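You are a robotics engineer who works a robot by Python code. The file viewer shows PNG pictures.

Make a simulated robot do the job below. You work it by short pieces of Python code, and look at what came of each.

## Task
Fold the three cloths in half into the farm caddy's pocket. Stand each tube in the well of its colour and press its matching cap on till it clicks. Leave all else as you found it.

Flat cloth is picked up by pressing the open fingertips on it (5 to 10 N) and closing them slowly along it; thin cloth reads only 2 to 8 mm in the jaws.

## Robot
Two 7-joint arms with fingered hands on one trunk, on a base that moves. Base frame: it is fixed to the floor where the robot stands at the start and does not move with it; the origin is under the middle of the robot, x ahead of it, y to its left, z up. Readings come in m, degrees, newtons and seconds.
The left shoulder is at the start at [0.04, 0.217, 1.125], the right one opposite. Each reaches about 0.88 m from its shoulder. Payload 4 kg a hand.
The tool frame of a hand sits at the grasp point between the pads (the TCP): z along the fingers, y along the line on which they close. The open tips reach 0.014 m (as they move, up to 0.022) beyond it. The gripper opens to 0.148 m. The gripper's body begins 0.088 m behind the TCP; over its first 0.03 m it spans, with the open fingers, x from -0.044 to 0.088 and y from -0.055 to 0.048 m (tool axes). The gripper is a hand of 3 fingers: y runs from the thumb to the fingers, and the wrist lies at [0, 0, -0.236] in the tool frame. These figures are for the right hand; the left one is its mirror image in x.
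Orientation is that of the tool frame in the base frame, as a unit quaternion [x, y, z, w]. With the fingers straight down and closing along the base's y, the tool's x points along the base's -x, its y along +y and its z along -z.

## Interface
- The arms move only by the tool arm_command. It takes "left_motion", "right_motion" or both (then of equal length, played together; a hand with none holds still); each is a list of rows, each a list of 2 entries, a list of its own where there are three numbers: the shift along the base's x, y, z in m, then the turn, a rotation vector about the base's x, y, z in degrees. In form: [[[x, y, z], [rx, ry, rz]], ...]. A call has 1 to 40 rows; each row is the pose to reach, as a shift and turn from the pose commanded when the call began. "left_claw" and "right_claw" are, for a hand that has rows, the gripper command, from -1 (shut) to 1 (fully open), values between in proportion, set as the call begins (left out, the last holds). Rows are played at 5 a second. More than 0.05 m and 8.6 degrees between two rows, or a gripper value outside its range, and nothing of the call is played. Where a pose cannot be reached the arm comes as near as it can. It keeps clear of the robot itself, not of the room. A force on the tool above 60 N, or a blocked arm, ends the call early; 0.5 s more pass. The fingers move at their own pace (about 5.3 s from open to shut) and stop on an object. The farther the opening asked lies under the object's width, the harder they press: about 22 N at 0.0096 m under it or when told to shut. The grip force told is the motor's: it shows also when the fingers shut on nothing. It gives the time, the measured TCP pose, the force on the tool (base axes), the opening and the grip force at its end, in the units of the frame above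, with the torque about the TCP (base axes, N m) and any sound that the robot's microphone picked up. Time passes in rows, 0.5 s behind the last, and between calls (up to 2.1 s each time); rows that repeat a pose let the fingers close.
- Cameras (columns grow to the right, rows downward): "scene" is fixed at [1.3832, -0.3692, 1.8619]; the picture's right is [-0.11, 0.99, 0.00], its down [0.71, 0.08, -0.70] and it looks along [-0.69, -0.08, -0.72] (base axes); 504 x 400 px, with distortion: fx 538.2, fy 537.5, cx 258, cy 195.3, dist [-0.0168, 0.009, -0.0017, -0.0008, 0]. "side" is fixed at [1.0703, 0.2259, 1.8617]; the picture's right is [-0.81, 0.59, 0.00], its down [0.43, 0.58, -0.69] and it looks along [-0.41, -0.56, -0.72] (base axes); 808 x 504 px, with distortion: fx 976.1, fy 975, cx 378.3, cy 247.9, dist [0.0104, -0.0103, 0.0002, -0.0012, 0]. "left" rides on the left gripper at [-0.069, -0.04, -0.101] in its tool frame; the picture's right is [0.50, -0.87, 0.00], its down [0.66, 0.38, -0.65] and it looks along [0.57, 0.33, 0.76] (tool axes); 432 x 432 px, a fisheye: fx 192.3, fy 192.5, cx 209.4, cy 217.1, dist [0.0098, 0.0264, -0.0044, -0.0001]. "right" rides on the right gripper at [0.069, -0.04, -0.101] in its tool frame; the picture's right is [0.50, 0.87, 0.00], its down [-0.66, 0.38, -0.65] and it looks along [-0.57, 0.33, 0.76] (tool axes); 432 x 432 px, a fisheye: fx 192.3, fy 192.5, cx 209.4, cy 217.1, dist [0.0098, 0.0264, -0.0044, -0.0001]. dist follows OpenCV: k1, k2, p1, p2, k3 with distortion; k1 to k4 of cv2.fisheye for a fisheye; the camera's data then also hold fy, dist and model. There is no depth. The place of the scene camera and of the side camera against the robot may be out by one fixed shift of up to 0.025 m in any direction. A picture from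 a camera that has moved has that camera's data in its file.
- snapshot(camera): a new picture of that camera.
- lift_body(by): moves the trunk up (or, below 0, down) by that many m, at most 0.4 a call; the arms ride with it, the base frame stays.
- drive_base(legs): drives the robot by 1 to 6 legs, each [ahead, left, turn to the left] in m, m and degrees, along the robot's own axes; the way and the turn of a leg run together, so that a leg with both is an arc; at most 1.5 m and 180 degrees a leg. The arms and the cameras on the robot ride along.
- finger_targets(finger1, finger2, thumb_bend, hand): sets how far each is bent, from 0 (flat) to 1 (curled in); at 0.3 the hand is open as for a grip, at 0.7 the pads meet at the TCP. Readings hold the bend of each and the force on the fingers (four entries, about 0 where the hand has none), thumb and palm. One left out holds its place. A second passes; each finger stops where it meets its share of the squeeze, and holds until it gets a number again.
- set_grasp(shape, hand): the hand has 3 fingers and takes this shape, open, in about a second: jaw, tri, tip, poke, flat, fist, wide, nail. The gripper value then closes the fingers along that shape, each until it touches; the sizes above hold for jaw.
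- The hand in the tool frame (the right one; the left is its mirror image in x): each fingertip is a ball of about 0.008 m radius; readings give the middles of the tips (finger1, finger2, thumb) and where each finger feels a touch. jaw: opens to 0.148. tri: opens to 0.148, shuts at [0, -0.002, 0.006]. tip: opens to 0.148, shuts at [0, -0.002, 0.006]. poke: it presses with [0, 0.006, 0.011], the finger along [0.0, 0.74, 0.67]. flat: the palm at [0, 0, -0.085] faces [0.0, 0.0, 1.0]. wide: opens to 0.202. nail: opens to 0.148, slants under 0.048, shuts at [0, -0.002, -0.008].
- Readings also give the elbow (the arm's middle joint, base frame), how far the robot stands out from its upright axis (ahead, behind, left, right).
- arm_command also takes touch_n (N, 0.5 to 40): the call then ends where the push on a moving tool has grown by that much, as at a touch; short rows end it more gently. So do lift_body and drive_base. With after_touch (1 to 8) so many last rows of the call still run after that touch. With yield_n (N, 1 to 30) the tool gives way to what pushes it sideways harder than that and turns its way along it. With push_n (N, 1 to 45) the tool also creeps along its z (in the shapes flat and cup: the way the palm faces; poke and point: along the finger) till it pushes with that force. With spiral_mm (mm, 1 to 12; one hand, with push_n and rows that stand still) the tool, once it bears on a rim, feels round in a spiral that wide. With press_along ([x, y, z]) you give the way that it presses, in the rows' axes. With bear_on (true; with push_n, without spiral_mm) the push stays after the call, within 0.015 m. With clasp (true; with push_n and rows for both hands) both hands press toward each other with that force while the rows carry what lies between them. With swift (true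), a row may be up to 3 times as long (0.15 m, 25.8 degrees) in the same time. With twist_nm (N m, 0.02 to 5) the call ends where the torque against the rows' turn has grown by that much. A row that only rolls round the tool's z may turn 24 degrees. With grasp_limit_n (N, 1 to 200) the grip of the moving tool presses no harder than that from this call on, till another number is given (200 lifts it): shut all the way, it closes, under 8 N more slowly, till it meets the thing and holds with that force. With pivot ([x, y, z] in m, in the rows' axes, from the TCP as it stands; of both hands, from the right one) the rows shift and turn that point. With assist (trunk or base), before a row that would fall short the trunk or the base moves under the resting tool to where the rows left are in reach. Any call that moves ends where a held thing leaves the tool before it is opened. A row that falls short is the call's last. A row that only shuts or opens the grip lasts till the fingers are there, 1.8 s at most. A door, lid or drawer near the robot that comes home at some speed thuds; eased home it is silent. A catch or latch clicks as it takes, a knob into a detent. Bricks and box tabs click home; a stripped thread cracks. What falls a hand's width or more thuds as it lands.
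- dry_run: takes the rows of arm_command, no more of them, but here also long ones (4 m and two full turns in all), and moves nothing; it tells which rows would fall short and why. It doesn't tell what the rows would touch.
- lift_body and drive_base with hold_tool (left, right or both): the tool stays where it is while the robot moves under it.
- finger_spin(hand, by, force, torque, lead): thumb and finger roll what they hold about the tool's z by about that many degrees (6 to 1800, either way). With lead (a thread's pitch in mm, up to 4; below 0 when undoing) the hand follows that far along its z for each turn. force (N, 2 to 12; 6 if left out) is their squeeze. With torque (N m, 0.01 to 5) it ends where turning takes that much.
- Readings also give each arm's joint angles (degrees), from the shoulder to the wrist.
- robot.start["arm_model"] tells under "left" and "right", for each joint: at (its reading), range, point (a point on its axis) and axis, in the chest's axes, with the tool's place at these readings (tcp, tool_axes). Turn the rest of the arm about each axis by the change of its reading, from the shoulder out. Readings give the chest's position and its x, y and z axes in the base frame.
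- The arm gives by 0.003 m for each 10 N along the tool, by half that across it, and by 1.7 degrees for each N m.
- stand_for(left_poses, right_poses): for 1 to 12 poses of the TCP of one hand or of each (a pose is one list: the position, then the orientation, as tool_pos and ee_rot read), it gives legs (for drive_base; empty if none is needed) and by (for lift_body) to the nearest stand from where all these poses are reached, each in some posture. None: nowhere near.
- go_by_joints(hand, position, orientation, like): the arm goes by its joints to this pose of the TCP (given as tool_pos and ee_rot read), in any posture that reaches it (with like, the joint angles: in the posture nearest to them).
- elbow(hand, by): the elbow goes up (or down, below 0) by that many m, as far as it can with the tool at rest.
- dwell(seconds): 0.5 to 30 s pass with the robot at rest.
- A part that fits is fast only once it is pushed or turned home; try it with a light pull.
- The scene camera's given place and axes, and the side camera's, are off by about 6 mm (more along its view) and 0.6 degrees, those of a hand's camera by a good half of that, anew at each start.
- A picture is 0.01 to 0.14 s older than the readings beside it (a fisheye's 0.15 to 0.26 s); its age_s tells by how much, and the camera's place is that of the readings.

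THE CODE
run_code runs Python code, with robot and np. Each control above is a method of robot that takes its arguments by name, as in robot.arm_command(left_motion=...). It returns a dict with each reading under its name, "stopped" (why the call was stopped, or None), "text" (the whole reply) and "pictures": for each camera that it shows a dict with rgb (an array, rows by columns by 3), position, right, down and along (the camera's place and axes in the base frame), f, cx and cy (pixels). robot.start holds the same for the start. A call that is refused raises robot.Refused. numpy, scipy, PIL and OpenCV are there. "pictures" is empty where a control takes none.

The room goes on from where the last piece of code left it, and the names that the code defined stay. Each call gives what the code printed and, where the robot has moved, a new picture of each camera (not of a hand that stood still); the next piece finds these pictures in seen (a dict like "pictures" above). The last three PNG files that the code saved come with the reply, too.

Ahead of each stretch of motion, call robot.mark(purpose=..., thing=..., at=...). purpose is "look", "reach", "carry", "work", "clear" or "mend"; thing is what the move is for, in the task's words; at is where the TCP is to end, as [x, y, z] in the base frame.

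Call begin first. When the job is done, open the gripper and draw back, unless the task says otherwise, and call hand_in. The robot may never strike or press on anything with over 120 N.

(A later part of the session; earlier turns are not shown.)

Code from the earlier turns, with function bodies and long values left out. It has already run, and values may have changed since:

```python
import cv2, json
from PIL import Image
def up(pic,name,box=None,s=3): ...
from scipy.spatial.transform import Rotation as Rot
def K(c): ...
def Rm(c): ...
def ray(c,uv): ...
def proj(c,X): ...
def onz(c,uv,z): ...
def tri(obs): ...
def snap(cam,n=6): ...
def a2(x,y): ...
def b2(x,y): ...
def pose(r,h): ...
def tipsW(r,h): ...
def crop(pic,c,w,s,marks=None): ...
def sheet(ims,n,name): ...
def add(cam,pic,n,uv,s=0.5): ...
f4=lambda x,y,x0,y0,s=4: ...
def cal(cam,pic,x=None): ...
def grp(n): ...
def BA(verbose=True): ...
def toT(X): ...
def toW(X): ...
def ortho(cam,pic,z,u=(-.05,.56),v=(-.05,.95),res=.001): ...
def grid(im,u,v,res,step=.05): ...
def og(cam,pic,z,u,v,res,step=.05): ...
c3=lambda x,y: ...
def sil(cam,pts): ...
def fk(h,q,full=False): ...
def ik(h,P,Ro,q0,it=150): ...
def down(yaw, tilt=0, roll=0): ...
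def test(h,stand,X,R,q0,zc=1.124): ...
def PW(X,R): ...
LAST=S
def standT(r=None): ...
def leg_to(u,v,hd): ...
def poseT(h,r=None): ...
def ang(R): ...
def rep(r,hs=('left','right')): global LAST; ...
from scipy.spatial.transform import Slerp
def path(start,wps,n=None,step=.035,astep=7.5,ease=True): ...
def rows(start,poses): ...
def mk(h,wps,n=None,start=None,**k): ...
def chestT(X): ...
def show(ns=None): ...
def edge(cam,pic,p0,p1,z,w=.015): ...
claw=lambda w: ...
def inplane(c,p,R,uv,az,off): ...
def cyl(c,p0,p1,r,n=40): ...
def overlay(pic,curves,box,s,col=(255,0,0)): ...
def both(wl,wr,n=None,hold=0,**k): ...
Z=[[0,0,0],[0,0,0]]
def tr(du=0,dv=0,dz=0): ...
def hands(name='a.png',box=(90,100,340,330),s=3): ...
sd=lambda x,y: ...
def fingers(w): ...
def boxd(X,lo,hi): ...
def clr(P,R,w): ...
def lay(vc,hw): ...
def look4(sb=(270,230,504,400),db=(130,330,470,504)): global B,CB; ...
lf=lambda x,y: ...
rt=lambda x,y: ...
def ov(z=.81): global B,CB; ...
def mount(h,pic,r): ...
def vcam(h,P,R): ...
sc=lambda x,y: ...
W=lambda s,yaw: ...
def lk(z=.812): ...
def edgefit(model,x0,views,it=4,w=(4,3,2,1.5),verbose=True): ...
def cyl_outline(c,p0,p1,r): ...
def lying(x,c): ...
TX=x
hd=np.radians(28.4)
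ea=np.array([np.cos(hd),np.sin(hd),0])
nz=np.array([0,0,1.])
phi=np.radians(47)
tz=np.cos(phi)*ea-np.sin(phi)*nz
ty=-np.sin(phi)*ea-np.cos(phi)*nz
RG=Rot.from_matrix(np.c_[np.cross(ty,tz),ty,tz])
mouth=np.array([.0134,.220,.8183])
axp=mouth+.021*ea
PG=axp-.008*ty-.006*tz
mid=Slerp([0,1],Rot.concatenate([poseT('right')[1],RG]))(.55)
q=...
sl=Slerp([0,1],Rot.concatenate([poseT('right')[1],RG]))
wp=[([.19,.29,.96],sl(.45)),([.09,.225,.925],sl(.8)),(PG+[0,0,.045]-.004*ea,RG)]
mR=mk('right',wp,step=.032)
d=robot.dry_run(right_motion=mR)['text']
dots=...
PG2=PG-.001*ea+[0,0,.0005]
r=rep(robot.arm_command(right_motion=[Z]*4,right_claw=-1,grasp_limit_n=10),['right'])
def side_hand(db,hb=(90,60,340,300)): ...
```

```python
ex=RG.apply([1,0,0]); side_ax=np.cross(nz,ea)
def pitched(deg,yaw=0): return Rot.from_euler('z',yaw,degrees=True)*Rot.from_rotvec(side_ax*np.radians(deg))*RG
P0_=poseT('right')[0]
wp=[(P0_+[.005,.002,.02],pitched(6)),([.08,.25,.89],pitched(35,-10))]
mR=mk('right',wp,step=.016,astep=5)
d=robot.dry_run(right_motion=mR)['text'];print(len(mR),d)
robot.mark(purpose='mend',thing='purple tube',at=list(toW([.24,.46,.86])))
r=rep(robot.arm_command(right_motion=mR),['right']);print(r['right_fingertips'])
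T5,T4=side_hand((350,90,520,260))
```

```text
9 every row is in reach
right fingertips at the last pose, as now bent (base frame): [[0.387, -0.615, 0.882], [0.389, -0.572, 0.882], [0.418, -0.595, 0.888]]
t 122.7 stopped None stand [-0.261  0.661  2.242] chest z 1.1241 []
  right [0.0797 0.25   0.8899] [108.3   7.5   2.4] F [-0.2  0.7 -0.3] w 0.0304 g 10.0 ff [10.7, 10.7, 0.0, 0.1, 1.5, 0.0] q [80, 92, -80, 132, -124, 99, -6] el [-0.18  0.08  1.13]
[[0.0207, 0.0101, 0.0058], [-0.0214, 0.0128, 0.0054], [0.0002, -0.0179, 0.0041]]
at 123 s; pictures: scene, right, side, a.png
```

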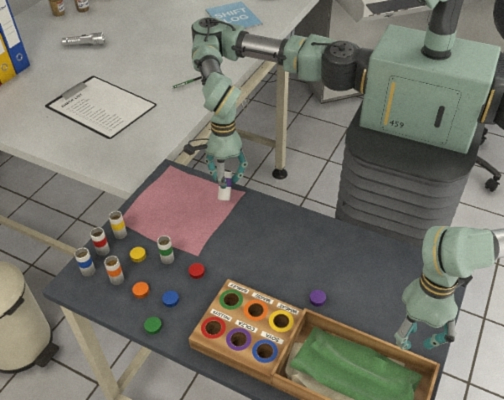

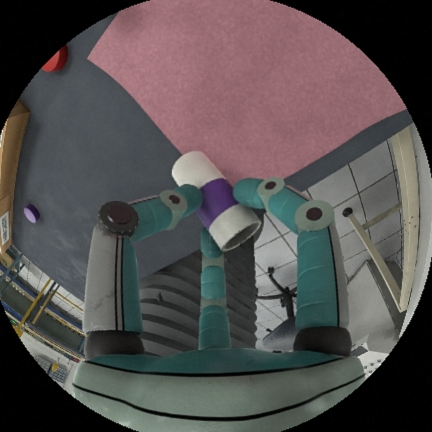

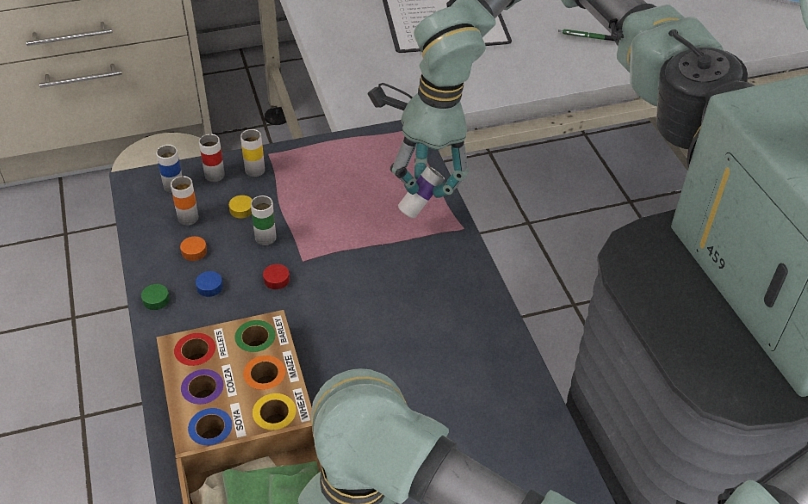

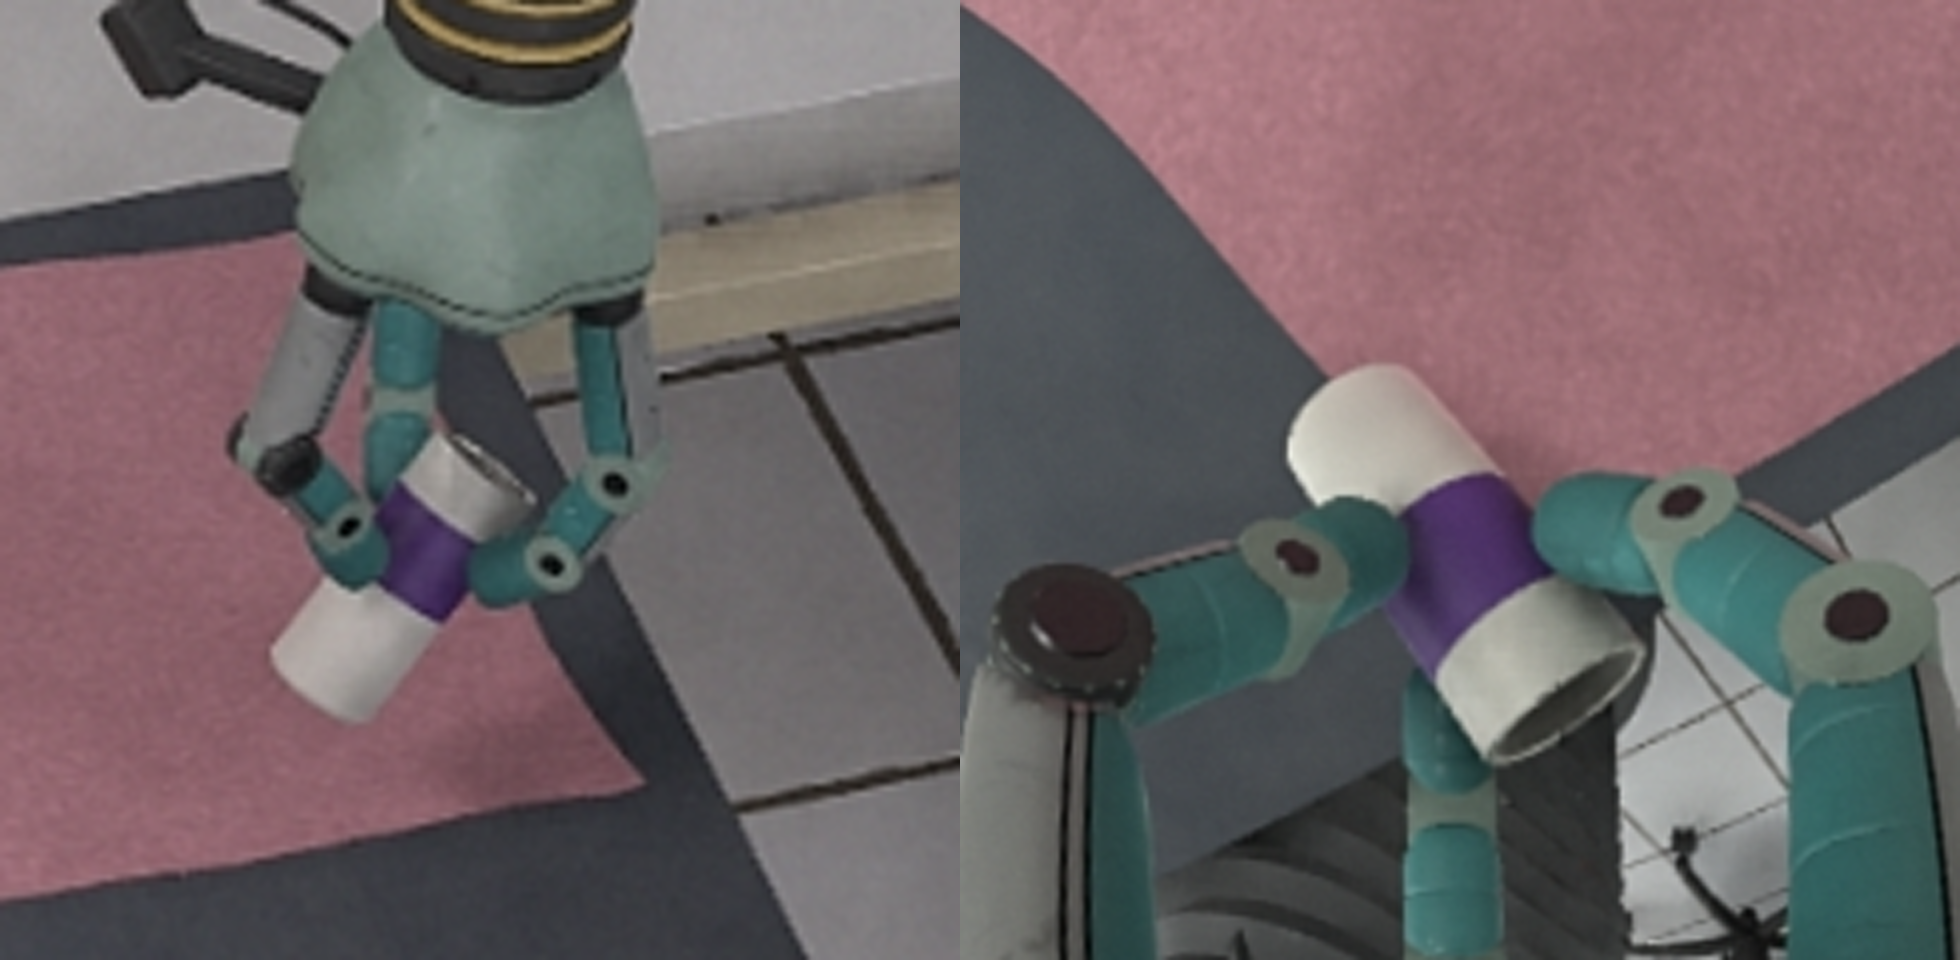

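```python
def held_model(P,R):
    def m(x,c):
        a=np.array([np.sin(x[3]),-np.sin(x[4])*np.cos(x[3]),np.cos(x[4])*np.cos(x[3])]); t=x[:3]
        p,n=cyl_outline(c,toW(P+R.apply(t+.0725*a)),toW(P+R.apply(t)),.016); return p,n
    return m
def held_axis(x): return np.array([np.sin(x[3]),-np.sin(x[4])*np.cos(x[3]),np.cos(x[4])*np.cos(x[3])])
P,R=poseT('right'); cS,cH=cal('side',T5),cal('right',T4); s_=960/170
mo=toT(tri([(cS,f4(489,468,350,90,s_)),(cH,f4(1565-960,702,90,60,4))])[0]); bo=toT(tri([(cS,f4(325,672,350,90,s_)),(cH,f4(1352-960,425,90,60,4))])[0])
t=R.inv().apply(mo-P);a=R.inv().apply(bo-mo);a/=np.linalg.norm(a);print(t,a)
hx=edgefit(held_model(P,R),[*t,np.arcsin(a[0]),np.arctan2(-a[1],a[2])],[(cS,T5,.8),(cH,T4,1)]);print(hx[:3],np.degrees(hx[3:]))
Image.fromarray(np.hstack([dots(T5,held_model(P,R)(hx,cS)[0],(380,150,460,230),8),dots(T4,held_model(P,R)(hx,cH)[0],(140,120,300,280),4)])).save('a.png')
def upright(hx,yaw):
    R0=down(yaw); a=R0.apply(held_axis(hx)); ax=np.cross(a,[0,0,-1]); return Rot.from_rotvec(ax/np.linalg.norm(ax)*np.arccos(-a[2]))*R0
for yaw in(0,20,40):
    RU=upright(hx,yaw); PU=np.array([.24,.46,.8005])-RU.apply(hx[:3]+.075*held_axis(hx))
    F=fingers(.05);X=PU+RU.apply(F[:,:3]);print(yaw,PU,ang(RU),'low',(X[:,2]-F[:,3]).min(),'max u',(X[:,0]+F[:,3]).max(),'cam',PU+RU.apply([.075,-.045,-.101]),'wrist',PU+RU.apply([0,0,-.236]))
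    mR=mk('right',[([.17,.34,.90],Slerp([0,1],Rot.concatenate([R,RU]))(.55)),(PU+[0,0,.02],RU)],step=.025);print(len(mR),robot.dry_run(right_motion=mR)['text'][:150])
```

```text
[-0.002   0.0226 -0.0084] [ 0.0152 -0.6356  0.7719]
fit n 79 med 0.17
[-0.0014  0.0228 -0.011 ] [ 0.2279 36.9077]
0 [0.2387 0.4484 0.8531] [ 0.1  0.2 36.9] low 0.8199376664323852 max u 0.2995584739769704 cam [0.1633 0.3518 0.9065] wrist [0.2377 0.3066 1.0418]
18 every row is in reach
right fingertips at the last pose, as now bent (base frame): [[0.6, -0.444, 0.875], [0.64, -0.458, 0.876], [0.611, -0.474, 0.859
20 [0.2427 0.4486 0.8531] [ 20.1 -11.6  34.4] low 0.8199376664323852 max u 0.30217993701349677 cam [0.2049 0.3321 0.9065] wrist [0.2903 0.3151 1.0418]
15 every row is in reach
right fingertips at the last pose, as now bent (base frame): [[0.598, -0.451, 0.875], [0.64, -0.451, 0.876], [0.619, -0.476, 0.8
40 [0.2465 0.4502 0.8531] [ 40.1 -22.5  27.6] low 0.8199376664323852 max u 0.31275318182401823 cam [0.2508 0.3278 0.9065] wrist [0.3368 0.3411 1.0418]
13 every row is in reach
right fingertips at the last pose, as now bent (base frame): [[0.599, -0.459, 0.875], [0.639, -0.445, 0.876], [0.628, -0.475, 0.
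at 123 s; pictures: scene, side, a.png
```

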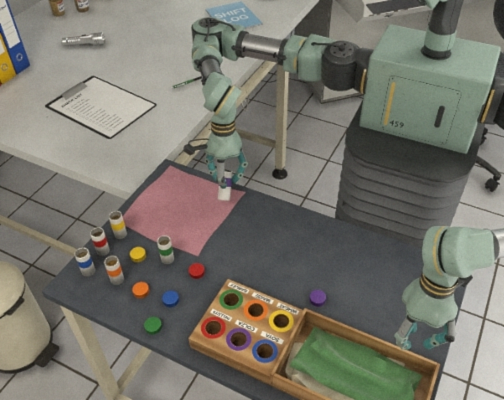

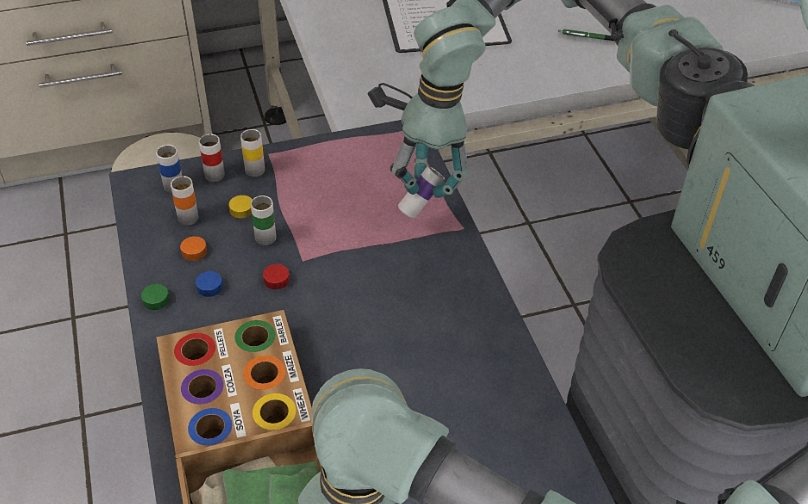

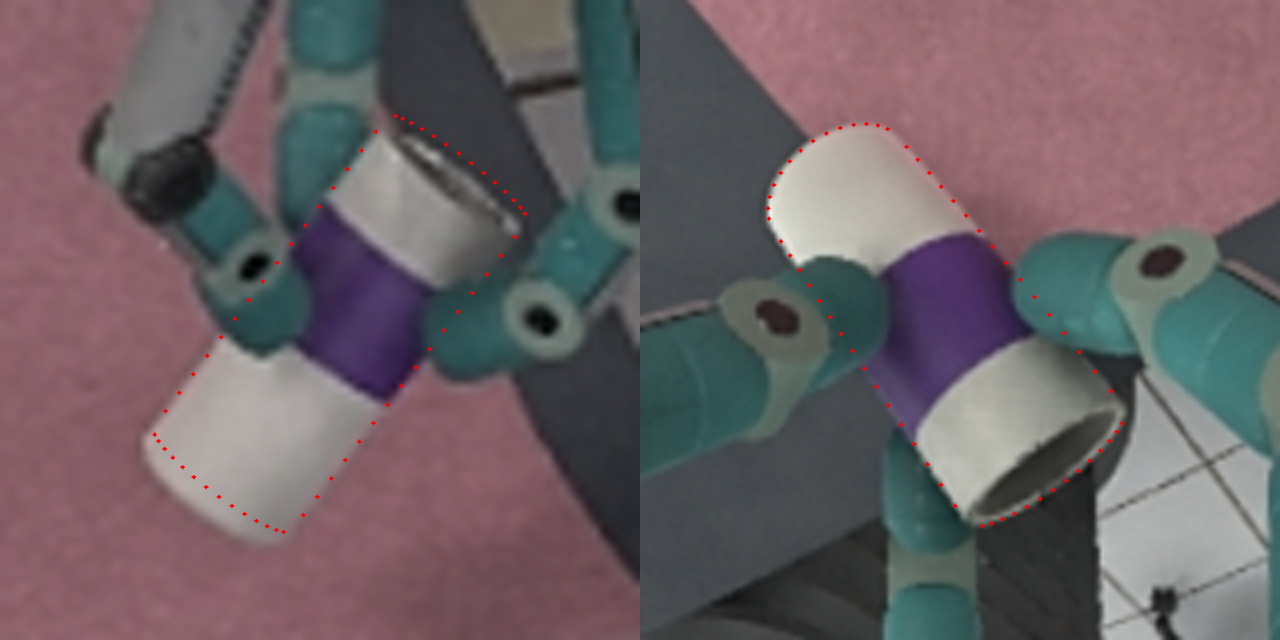

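```python
RU=upright(hx,15); PU=np.array([.235,.46,.8005])-RU.apply(hx[:3]+.075*held_axis(hx))
mR=mk('right',[([.16,.34,.90],Slerp([0,1],Rot.concatenate([R,RU]))(.55)),(PU+[0,0,.015],RU)],step=.025);print(len(mR),robot.dry_run(right_motion=mR)['text'][:50])
r=rep(robot.arm_command(right_motion=mR),['right']);print(r['right_fingertips'])
T5,T4,T6=snap('side',3),snap('right',3),snap('scene',4)
P,R=poseT('right'); cS,cH,cC=cal('side',T5),cal('right',T4),cal('scene',T6)
hx2=edgefit(held_model(P,R),hx,[(cS,T5,1),(cH,T4,1.5),(cC,T6,.6)]);print(hx2[:3],np.degrees(hx2[3:]),'axis',R.apply(held_axis(hx2)))
def around(c,X,w): p=proj(c,toW(X)).round().astype(int); return (p[0]-w,p[1]-w,p[0]+w,p[1]+w)
Image.fromarray(np.hstack([dots(T5,held_model(P,R)(hx2,cS)[0],around(cS,P-[0,0,.01],50),6),dots(T4,held_model(P,R)(hx2,cH)[0],(145,125,295,275),4),dots(T6,held_model(P,R)(hx2,cC)[0],around(cC,P-[0,0,.01],30),10)])).save('a.png')
```

```text
16 every row is in reach
right fingertips at the last
t 126.4 stopped None stand [-0.261  0.661  2.242] chest z 1.1238 []
  right [0.2371 0.4483 0.8677] [15.2 -8.8 35.7] F [ 0.8  1.  -1.7] w 0.0308 g 10.1 ff [11.4, 11.1, 0.0, 0.1, 1.5, 0.1] q [68, 54, -67, 90, -98, 97, 80] el [0.03 0.17 1.04]
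[[0.0207, 0.0101, 0.0058], [-0.0214, 0.0128, 0.0054], [0.0002, -0.0179, 0.0041]]
fit n 131 med 0.36
[-0.0042  0.024  -0.0087] [ 3.355  38.5286] axis [-0.0468 -0.0377 -0.9982]
at 126 s; pictures: scene, right, side, a.png
```

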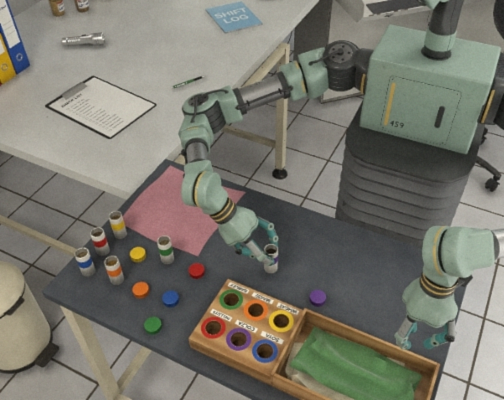

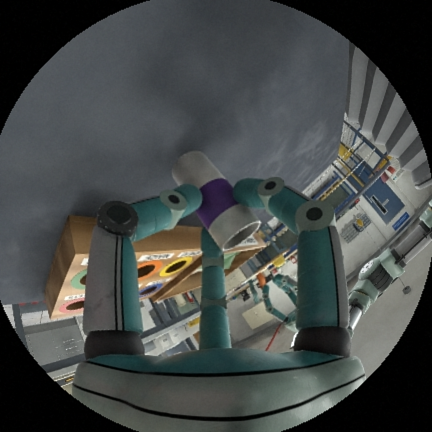

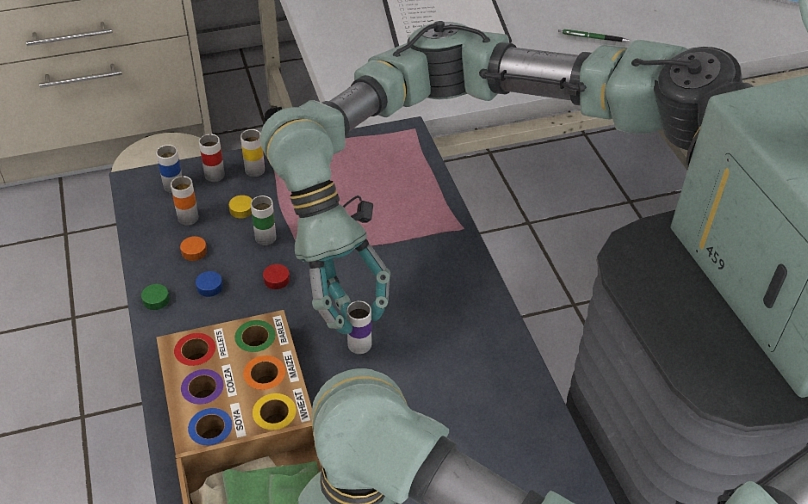

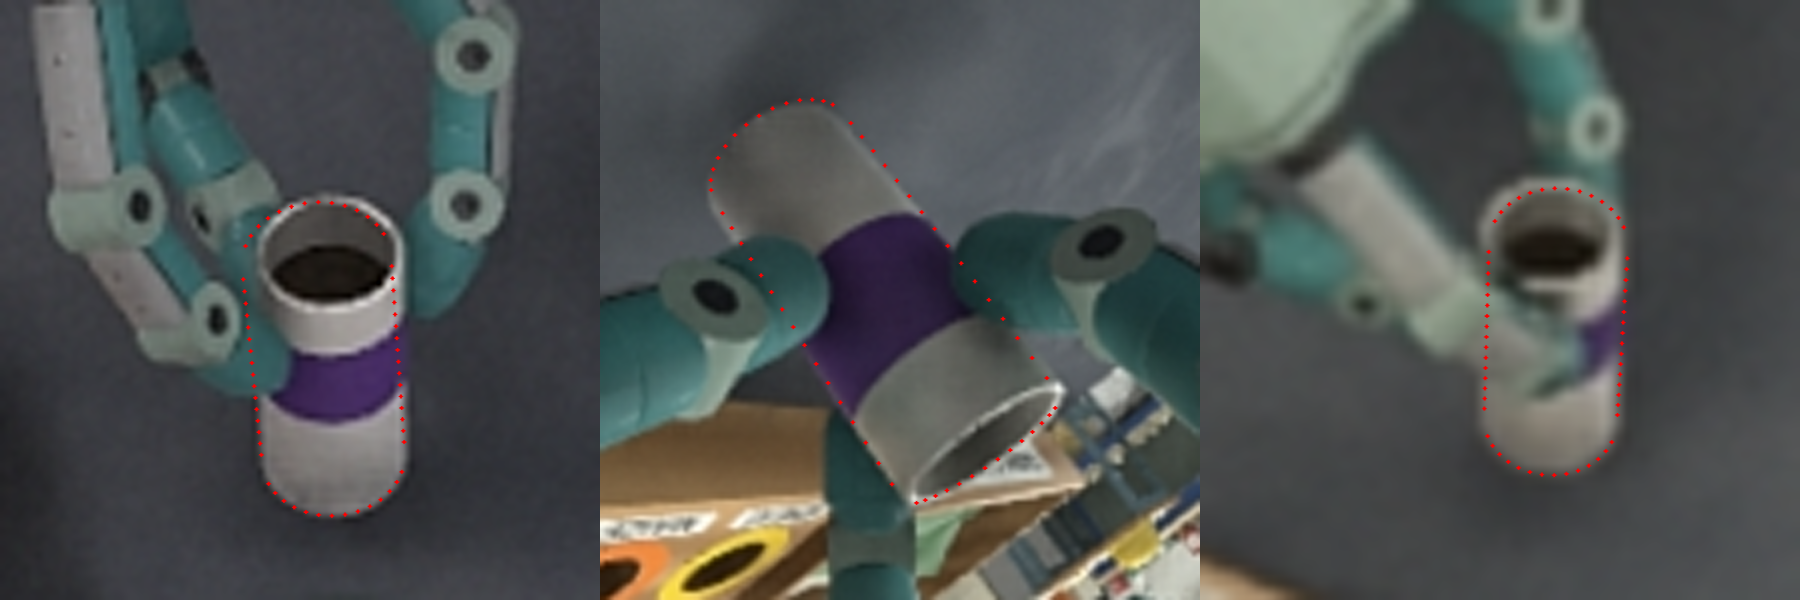

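```python
r=rep(robot.arm_command(right_motion=[tr(dz=-z) for z in(.005,.009,.012,.014,.0155,.017,.0185,.02)],touch_n=3),['right'])
if r['stopped']:
    robot.mark(purpose='clear',thing='purple tube',at=list(toW([.22,.40,.93])))
    r=rep(robot.arm_command(right_motion=[Z]*3,right_claw=claw(.056)),['right'])
    P,R=poseT('right')
    r=rep(robot.arm_command(right_motion=mk('right',[(P+[.001,-.012,.035],R),([.19,.39,.935],down(5,0,15))],step=.025),right_claw=claw(.056)),['right'])
```

```text
t 128.4 stopped stopped in row 7 (right hand): the force on the tool changed by as much as was asked; the commanded pose now lies on the row's line, as far along as the tool got stand [-0.261  0.661  2.242] chest z 1.1238 []
  right [0.2368 0.4483 0.8534] [15.3 -8.8 35.9] F [ 0.8  2.2 -0.6] w 0.0308 g 9.5 ff [11.4, 11.5, 0.1, 0.0, 1.0, 0.0] q [66, 53, -67, 90, -98, 96, 79] el [0.02 0.17 1.04]
t 130.0 stopped None stand [-0.261  0.661  2.242] chest z 1.1238 []
  right [0.2366 0.4481 0.8538] [15.3 -8.8 35.8] F [ 0.7  1.6 -0.8] w 0.0573 g 0.0 ff [0.1, 0.1, 0.0, 0.0, 0.0, 0.0] q [66, 54, -67, 90, -98, 96, 79] el [0.02 0.17 1.04]
t 131.9 stopped None stand [-0.261  0.661  2.242] chest z 1.1238 []
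  right [0.1907 0.3902 0.9344] [ 4.9  0.1 14.6] F [ 0.7  1.4 -0.7] w 0.0573 g 0.1 ff [0.1, 0.0, 0.0, 0.0, 0.1, 0.0] q [82, 63, -71, 113, -116, 110, 102] el [-0.01  0.14  1.11]
at 132 s; pictures: scene, right, side
```

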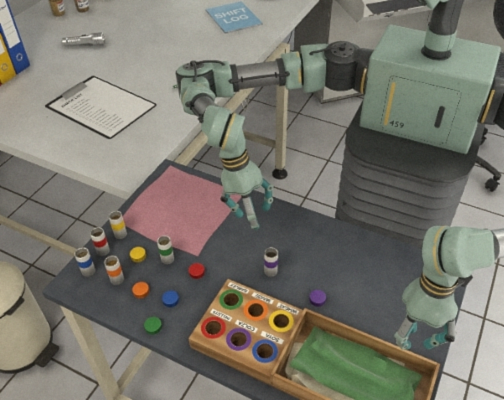

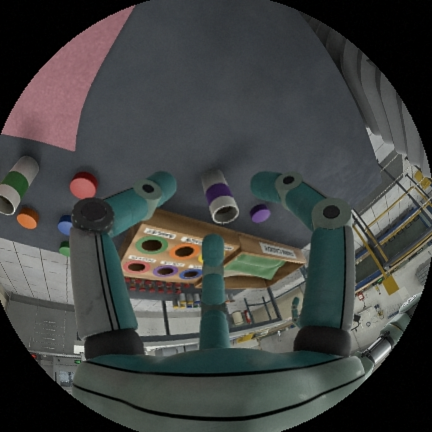

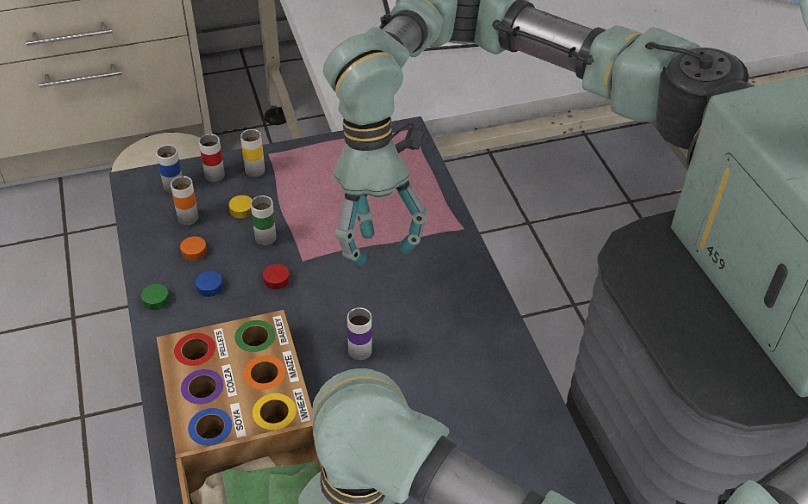

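```python
C1={k:snap(k,5) for k in('scene','side','right')}
Image.fromarray(og('side',C1['side'],.802,(-.01,.3),(-.01,.31),.0004,.02)).save('a.png')
lg=leg_to(-.262,.362,2.2);print(lg)
robot.mark(purpose='reach',thing='pink cloth',at=list(toW([.06,.043,.815])))
r=rep(robot.drive_base(legs=[lg]))
```

```text
[-0.012378069633809984, -0.29844938806206933, -0.04229749009632666]
t 134.5 stopped None stand [-0.261  0.365  1.642] chest z 1.1238 []
  left [0.3483 0.5137 0.9504] [179.3   5.7   0. ] F [ 0.2  0.2 -0.3] w 0.03 g 0.2 ff [0.1, 0.0, 0.0, 0.0, 0.1, 0.1] q [94, 23, -86, 74, -130, 114, 100] el [0.12 0.7  1.15]
  right [0.1854 0.0873 0.9344] [ 4.4  0.2 14.7] F [ 0.4  0.7 -1.1] w 0.0573 g 0.0 ff [0.0, 0.1, 0.0, 0.1, 0.0, 0.0] q [82, 63, -71, 113, -116, 110, 102] el [-0.01 -0.16  1.11]
at 134 s; pictures: scene, right, left, side, a.png
```

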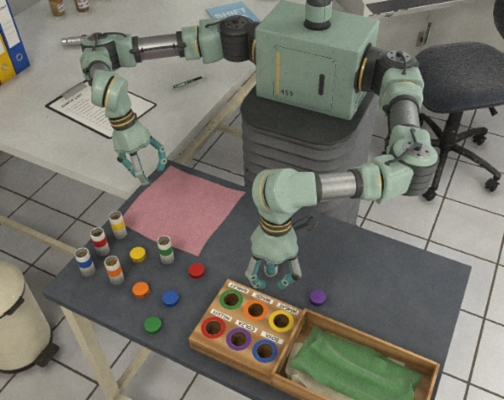

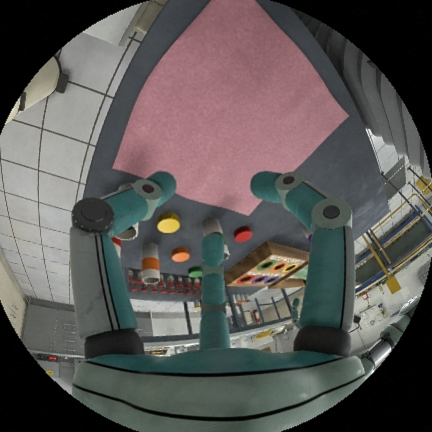

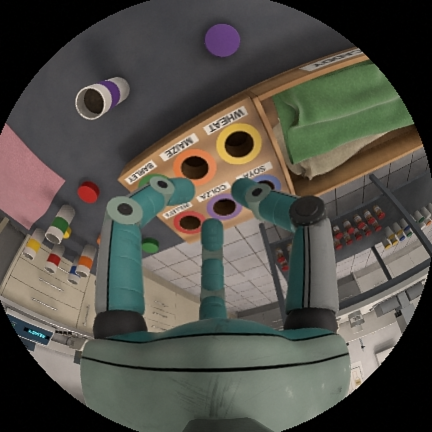

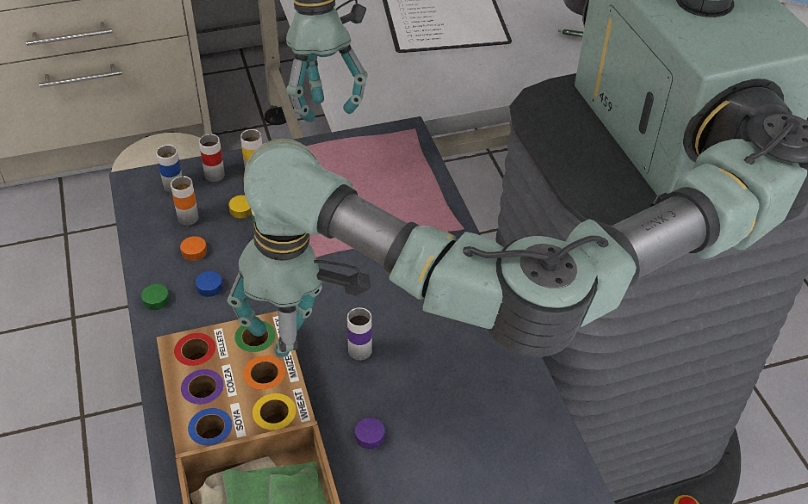

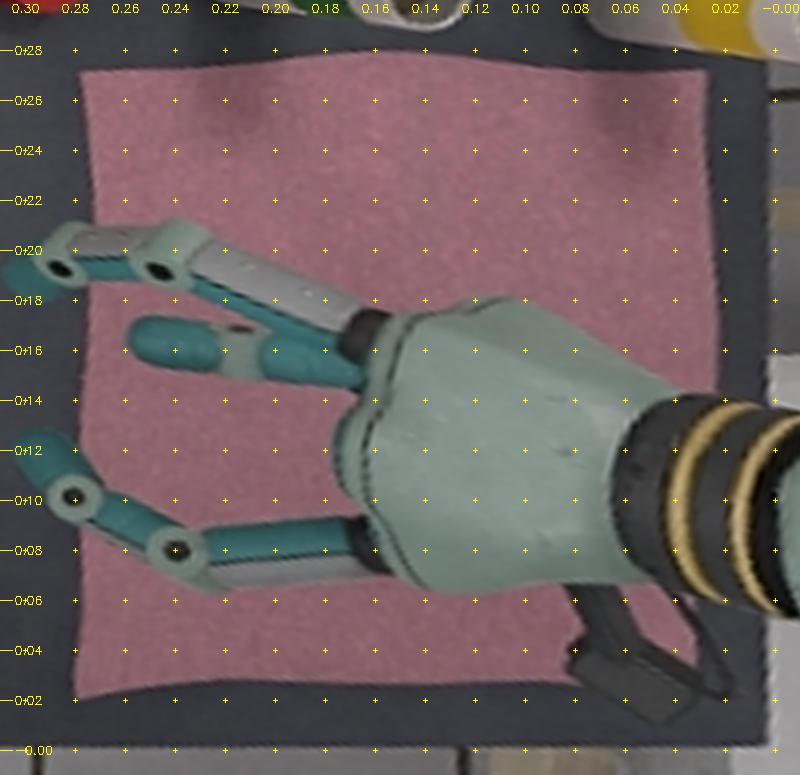

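```python
D1={k:snap(k,4) for k in('left','right')}
gL,gR=np.array([.064,.263]),np.array([.0625,.044])
m=both([([.2,.385,.945],down(180,2)),([.085,.28,.89],down(180)),([*gL,.85],down(180)),([*gL,.819],down(180))],
       [([.09,.05,.89],down(0,0,3)),([*gR,.85],down(0)),([*gR,.819],down(0))],step=.03)
d=robot.dry_run(**m)['text'];print(len(m['left_motion']),d[:200])
if d.startswith('every'):
    r=rep(robot.arm_command(**m,left_claw=claw(.05),right_claw=claw(.05)))
    r=rep(robot.arm_command(left_motion=[Z]*5,right_motion=[Z]*5,push_n=7))
    hands(box=(60,40,370,300),s=3)
```

```text
17 every row is in reach
left fingertips at the last pose, as now bent (base frame): [[0.365, -0.579, 0.813], [0.403, -0.593, 0.813], [0.396, -0.553, 0.813]]
right fingertips at the last pose, as now ben
t 139.1 stopped None stand [-0.261  0.365  1.742] chest z 1.1238 []
  left [0.0642 0.2653 0.8192] [180.    0.2  -0.2] F [ 0.2 -0.2 -0.2] w 0.0499 g 0.1 ff [0.0, 0.0, 0.1, 0.0, 0.0, 0.0] q [75, -3, -89, 109, -144, 119, 159] el [0.13 0.54 1.03]
  right [0.0622 0.0447 0.8193] [-0.  -0.   0.1] F [0.3 0.4 0.5] w 0.0511 g 0.1 ff [0.1, 0.0, 0.0, 0.0, 0.0, 0.0] q [67, 74, -80, 138, -136, 105, 123] el [-0.08 -0.19  1.08]
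t 140.8 stopped None stand [-0.261  0.365  1.742] chest z 1.1239 []
  left [0.0644 0.2647 0.8149] [180.    0.1  -0.5] F [-0.  -0.2  7.5] w 0.0503 g 0.0 ff [0.0, 0.0, 0.0, 0.0, 0.1, 0.0] q [74, -3, -89, 109, -145, 118, 159] el [0.13 0.54 1.03]
  right [0.0627 0.046  0.8154] [-0.   0.1  0.4] F [0.3 0.4 9.4] w 0.0507 g 0.1 ff [0.0, 0.1, 0.0, 0.0, 0.0, 0.0] q [66, 74, -80, 138, -136, 104, 123] el [-0.08 -0.19  1.08]
at 141 s; pictures: scene, right, left, side, a.png
```

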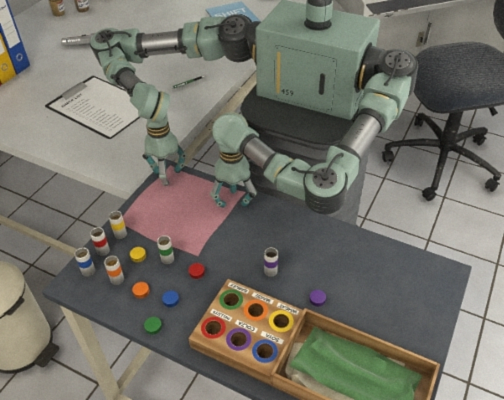

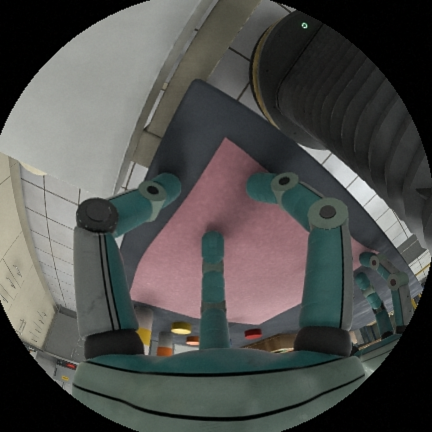

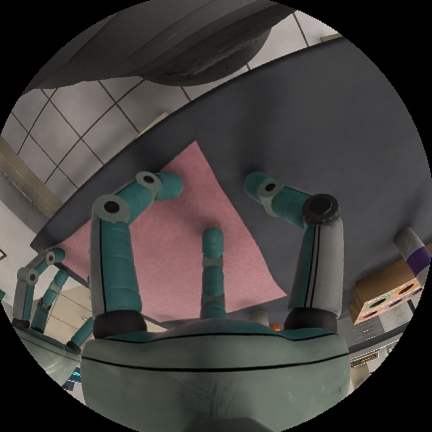

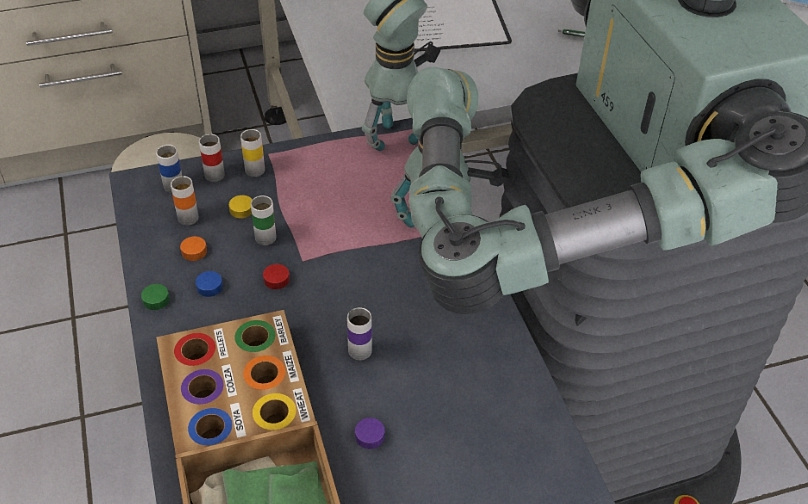

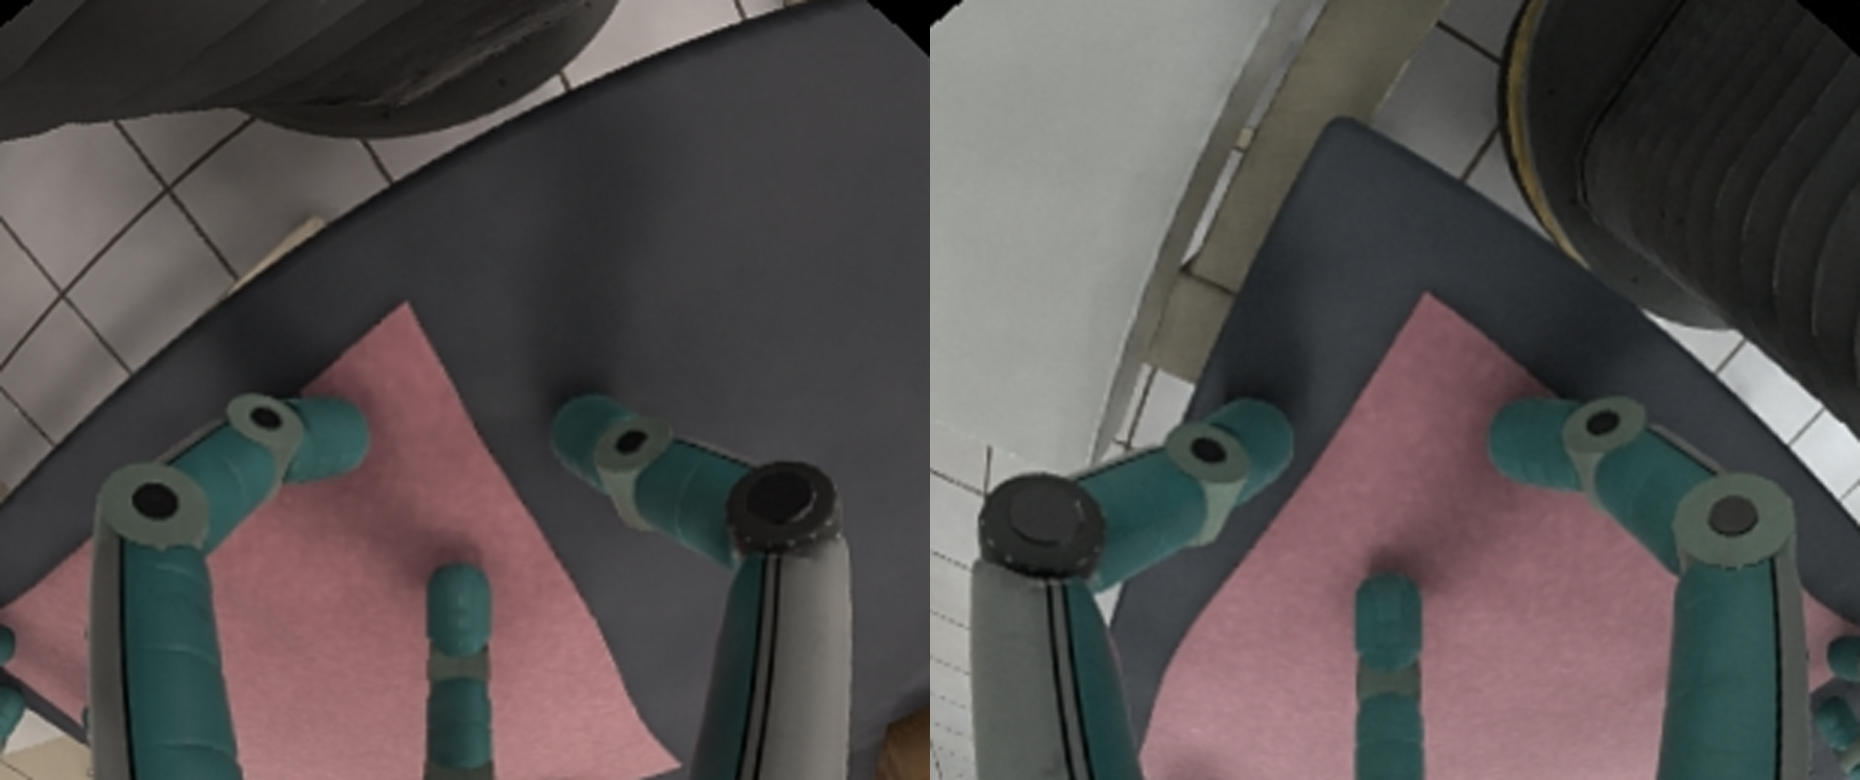

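```python
robot.mark(purpose='work',thing='pink cloth',at=list(toW([.13,.07,1.10])))
s=list(np.arange(1,10)/9)+[1,1]
r=rep(robot.arm_command(left_motion=[tr(0,-.012*k,0) for k in s],right_motion=[tr(0,.012*k,0) for k in s],left_claw=-1,right_claw=-1,push_n=7,grasp_limit_n=12))
print(r['left_fingertips'],r['right_fingertips'])
m=both([([.068,.254,.84],down(180)),([.085,.257,.93],down(180,4)),([.105,.262,1.02],down(180,10)),([.14,.29,1.10],down(180,15))],
       [([.067,.057,.84],down(0)),([.085,.056,.93],down(0,4)),([.105,.059,1.02],down(0,10)),([.14,.085,1.10],down(0,15))],step=.02)
d=robot.dry_run(**m)['text'];print(len(m['left_motion']),d[:100])
r=rep(robot.arm_command(**m))
hands(box=(60,40,370,300),s=3)
```

```text
t 143.7 stopped None stand [-0.261  0.365  1.742] chest z 1.1237 []
  left [0.0647 0.2535 0.8126] [180.    0.   -0.2] F [ 0.4 -0.4 -0.2] w 0.0097 g 12.1 ff [0.0, 0.0, 0.1, 0.0, 0.0, 0.0] q [74, -5, -89, 107, -145, 118, 159] el [0.12 0.53 1.03]
  right [0.0626 0.0577 0.8125] [-0.  -0.1 -0.1] F [0.7 1.  0.7] w 0.0137 g 12.1 ff [0.0, 0.0, 0.1, 0.0, 0.0, 0.0] q [66, 71, -80, 138, -138, 106, 125] el [-0.07 -0.19  1.07]
[[-0.0149, 0.0092, 0.0029], [0.0124, 0.0075, 0.0005], [-0.0003, 0.0054, 0.0014]] [[0.0149, 0.0091, 0.0023], [-0.0157, 0.0101, 0.0016], [-0.0002, 0.0049, 0.0006]]
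17 every row is in reach
left fingertips at the last pose, as now bent (base frame): [[0.452, -0.581, 1
t 147.9 stopped None stand [-0.261  0.365  1.742] chest z 1.1238 []
  left [0.1402 0.2893 1.1   ] [179.9  14.7   0.1] F [ 0.3 -1.2 -0.2] w 0.0066 g 11.7 ff [0.0, 0.0, 0.0, 0.0, 0.0, 0.1] q [111, 0, -74, 100, -128, 131, 142] el [0.11 0.56 1.26]
  right [0.1393 0.0839 1.0997] [-0.1 14.9  0.1] F [ 0.5  1.  -0.4] w 0.0074 g 11.8 ff [0.0, 0.0, 0.0, 0.0, 0.1, 0.0] q [109, 59, -68, 125, -128, 141, 106] el [-0.01 -0.15  1.2 ]
at 148 s; pictures: scene, right, left, side, a.png
```

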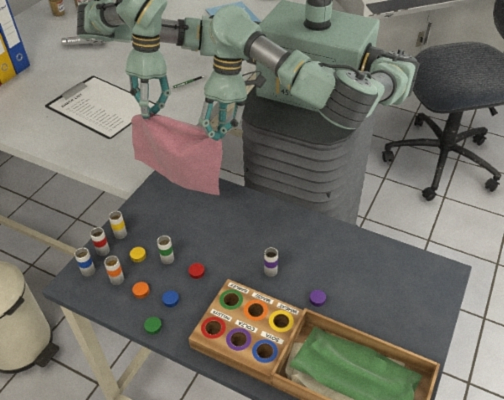

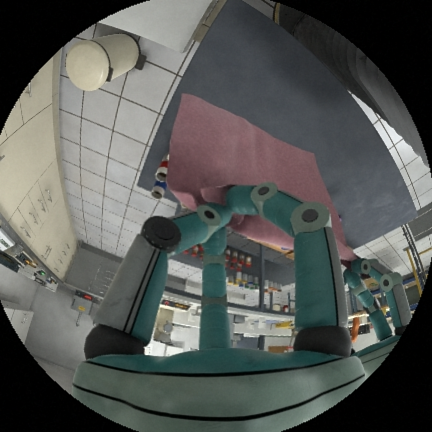

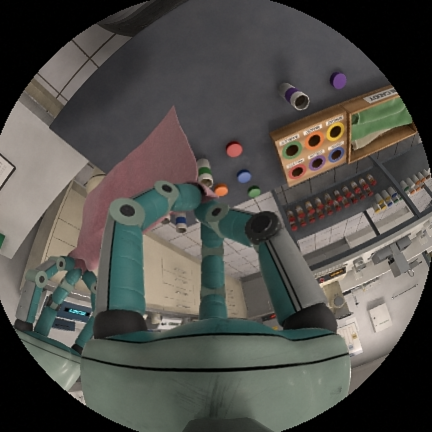

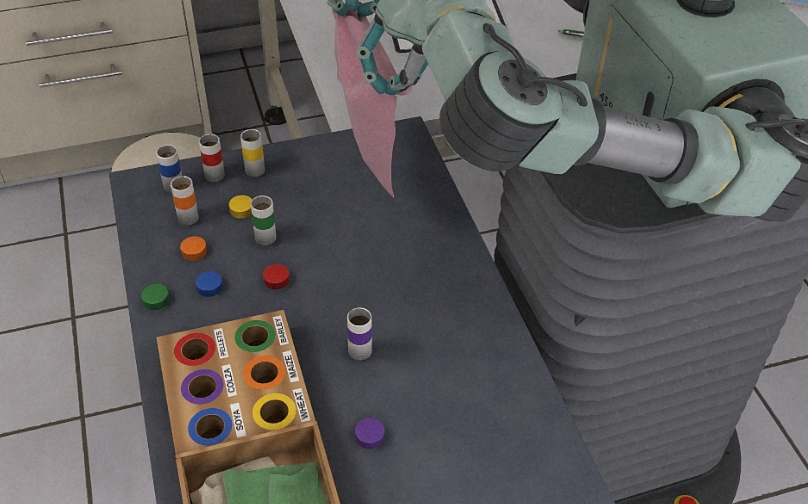

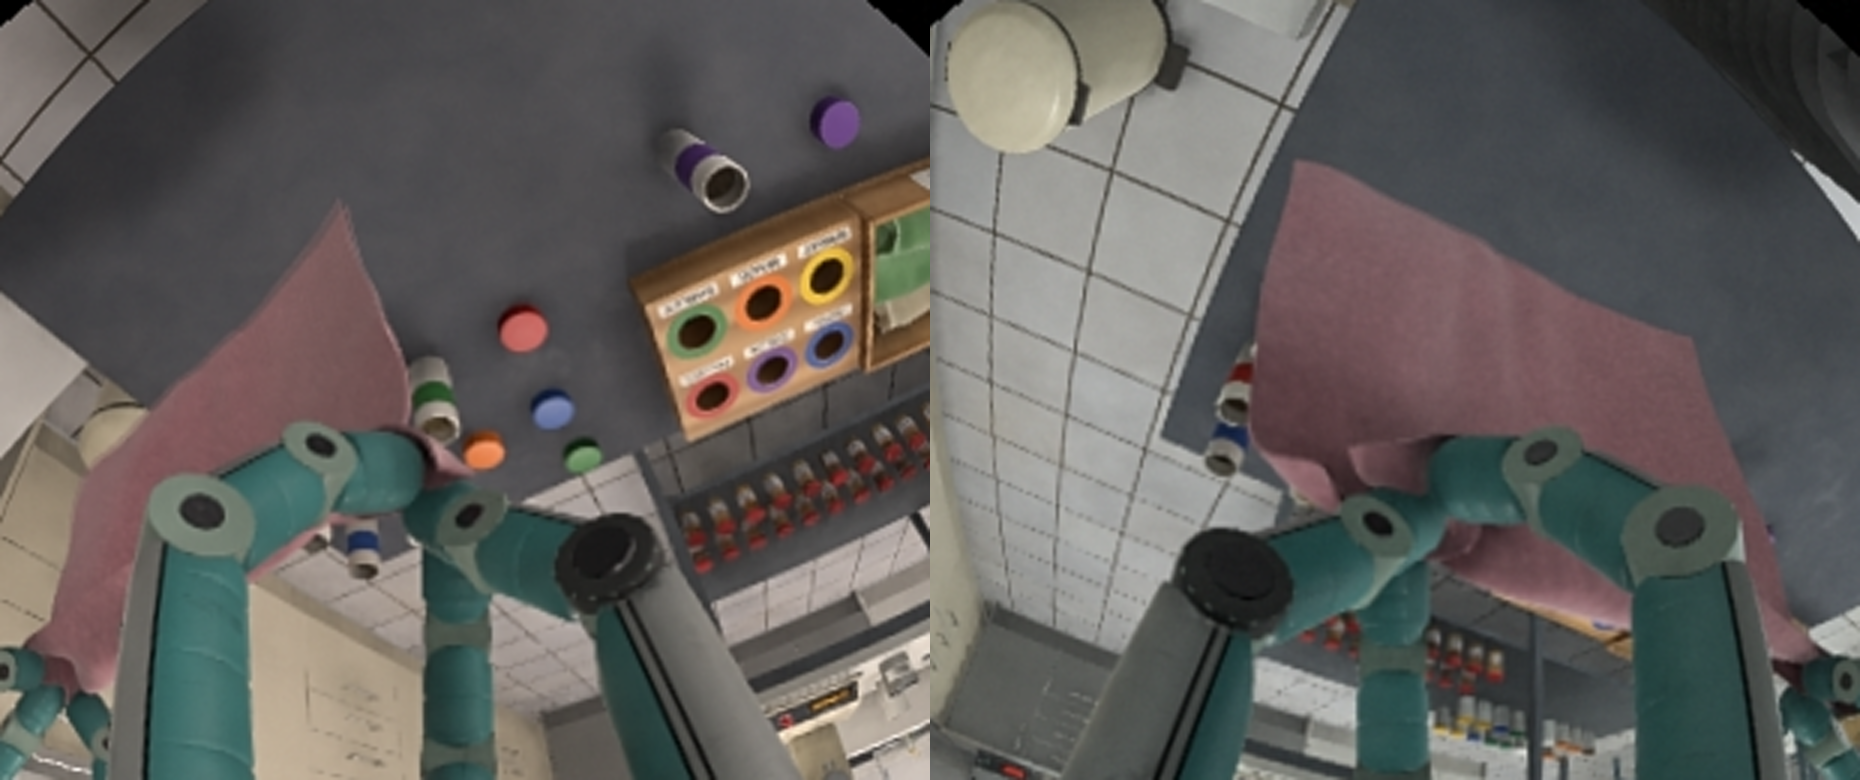

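```python
E0={k:snap(k,8) for k in('scene','side')}; E0['left']=snap('left',4)
robot.mark(purpose='carry',thing='pink cloth',at=list(toW([.335,.633,1.08])))
lg=leg_to(-.262,.655,2.2);print(lg)
r=rep(robot.drive_base(legs=[lg]))
vc=.736;hw=.103
W=lambda s,yaw:[([.235,.665+s*hw,1.105],down(yaw,16)),([.335,vc+s*hw,1.085],down(yaw,16))]
m=both(W(1,180),W(-1,0),step=.022)
d=robot.dry_run(**m)['text'];print(len(m['left_motion']),d[:100])
r=rep(robot.arm_command(**m))
```

```text
[0.008772675295299862, 0.2893887388507405, 0.45770250990367334]
t 151.6 stopped None stand [-0.264  0.654  2.542] chest z 1.1238 []
  left [0.1392 0.5934 1.1001] [-179.    14.9    0.2] F [ 0.9 -0.5 -0.1] w 0.0066 g 11.7 ff [0.1, 0.0, 0.0, 0.0, 0.0, 0.0] q [111, 0, -74, 100, -129, 131, 143] el [0.11 0.86 1.26]
  right [0.1425 0.388  1.1003] [ 1.  14.9  0.2] F [-0.5  0.4  0.1] w 0.0074 g 12.2 ff [0.0, 0.0, 0.0, 0.0, 0.0, 0.0] q [109, 59, -68, 125, -129, 141, 106] el [-0.    0.15  1.2 ]
17 every row is in reach
left fingertips at the last pose, as now bent (base frame): [[0.823, -0.134, 1
t 156.2 stopped None stand [-0.264  0.654  2.542] chest z 1.1244 []
  left [0.3354 0.8393 1.0846] [-179.9   16.2    0.1] F [ 0.3 -0.5  0.2] w 0.0066 g 12.2 ff [0.0, 0.0, 0.1, 0.1, 0.0, 0.0] q [108, 28, -86, 81, -128, 117, 102] el [0.08 1.03 1.23]
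  right [0.3353 0.6331 1.0844] [-0.2 16.1  0.1] F [ 0.   1.9 -0.3] w 0.0074 g 12.0 ff [0.0, 0.0, 0.1, 0.0, 0.0, 0.0] q [106, 14, -80, 76, -137, 125, 111] el [0.14 0.4  1.23]
at 156 s; pictures: scene, right, left, side
```

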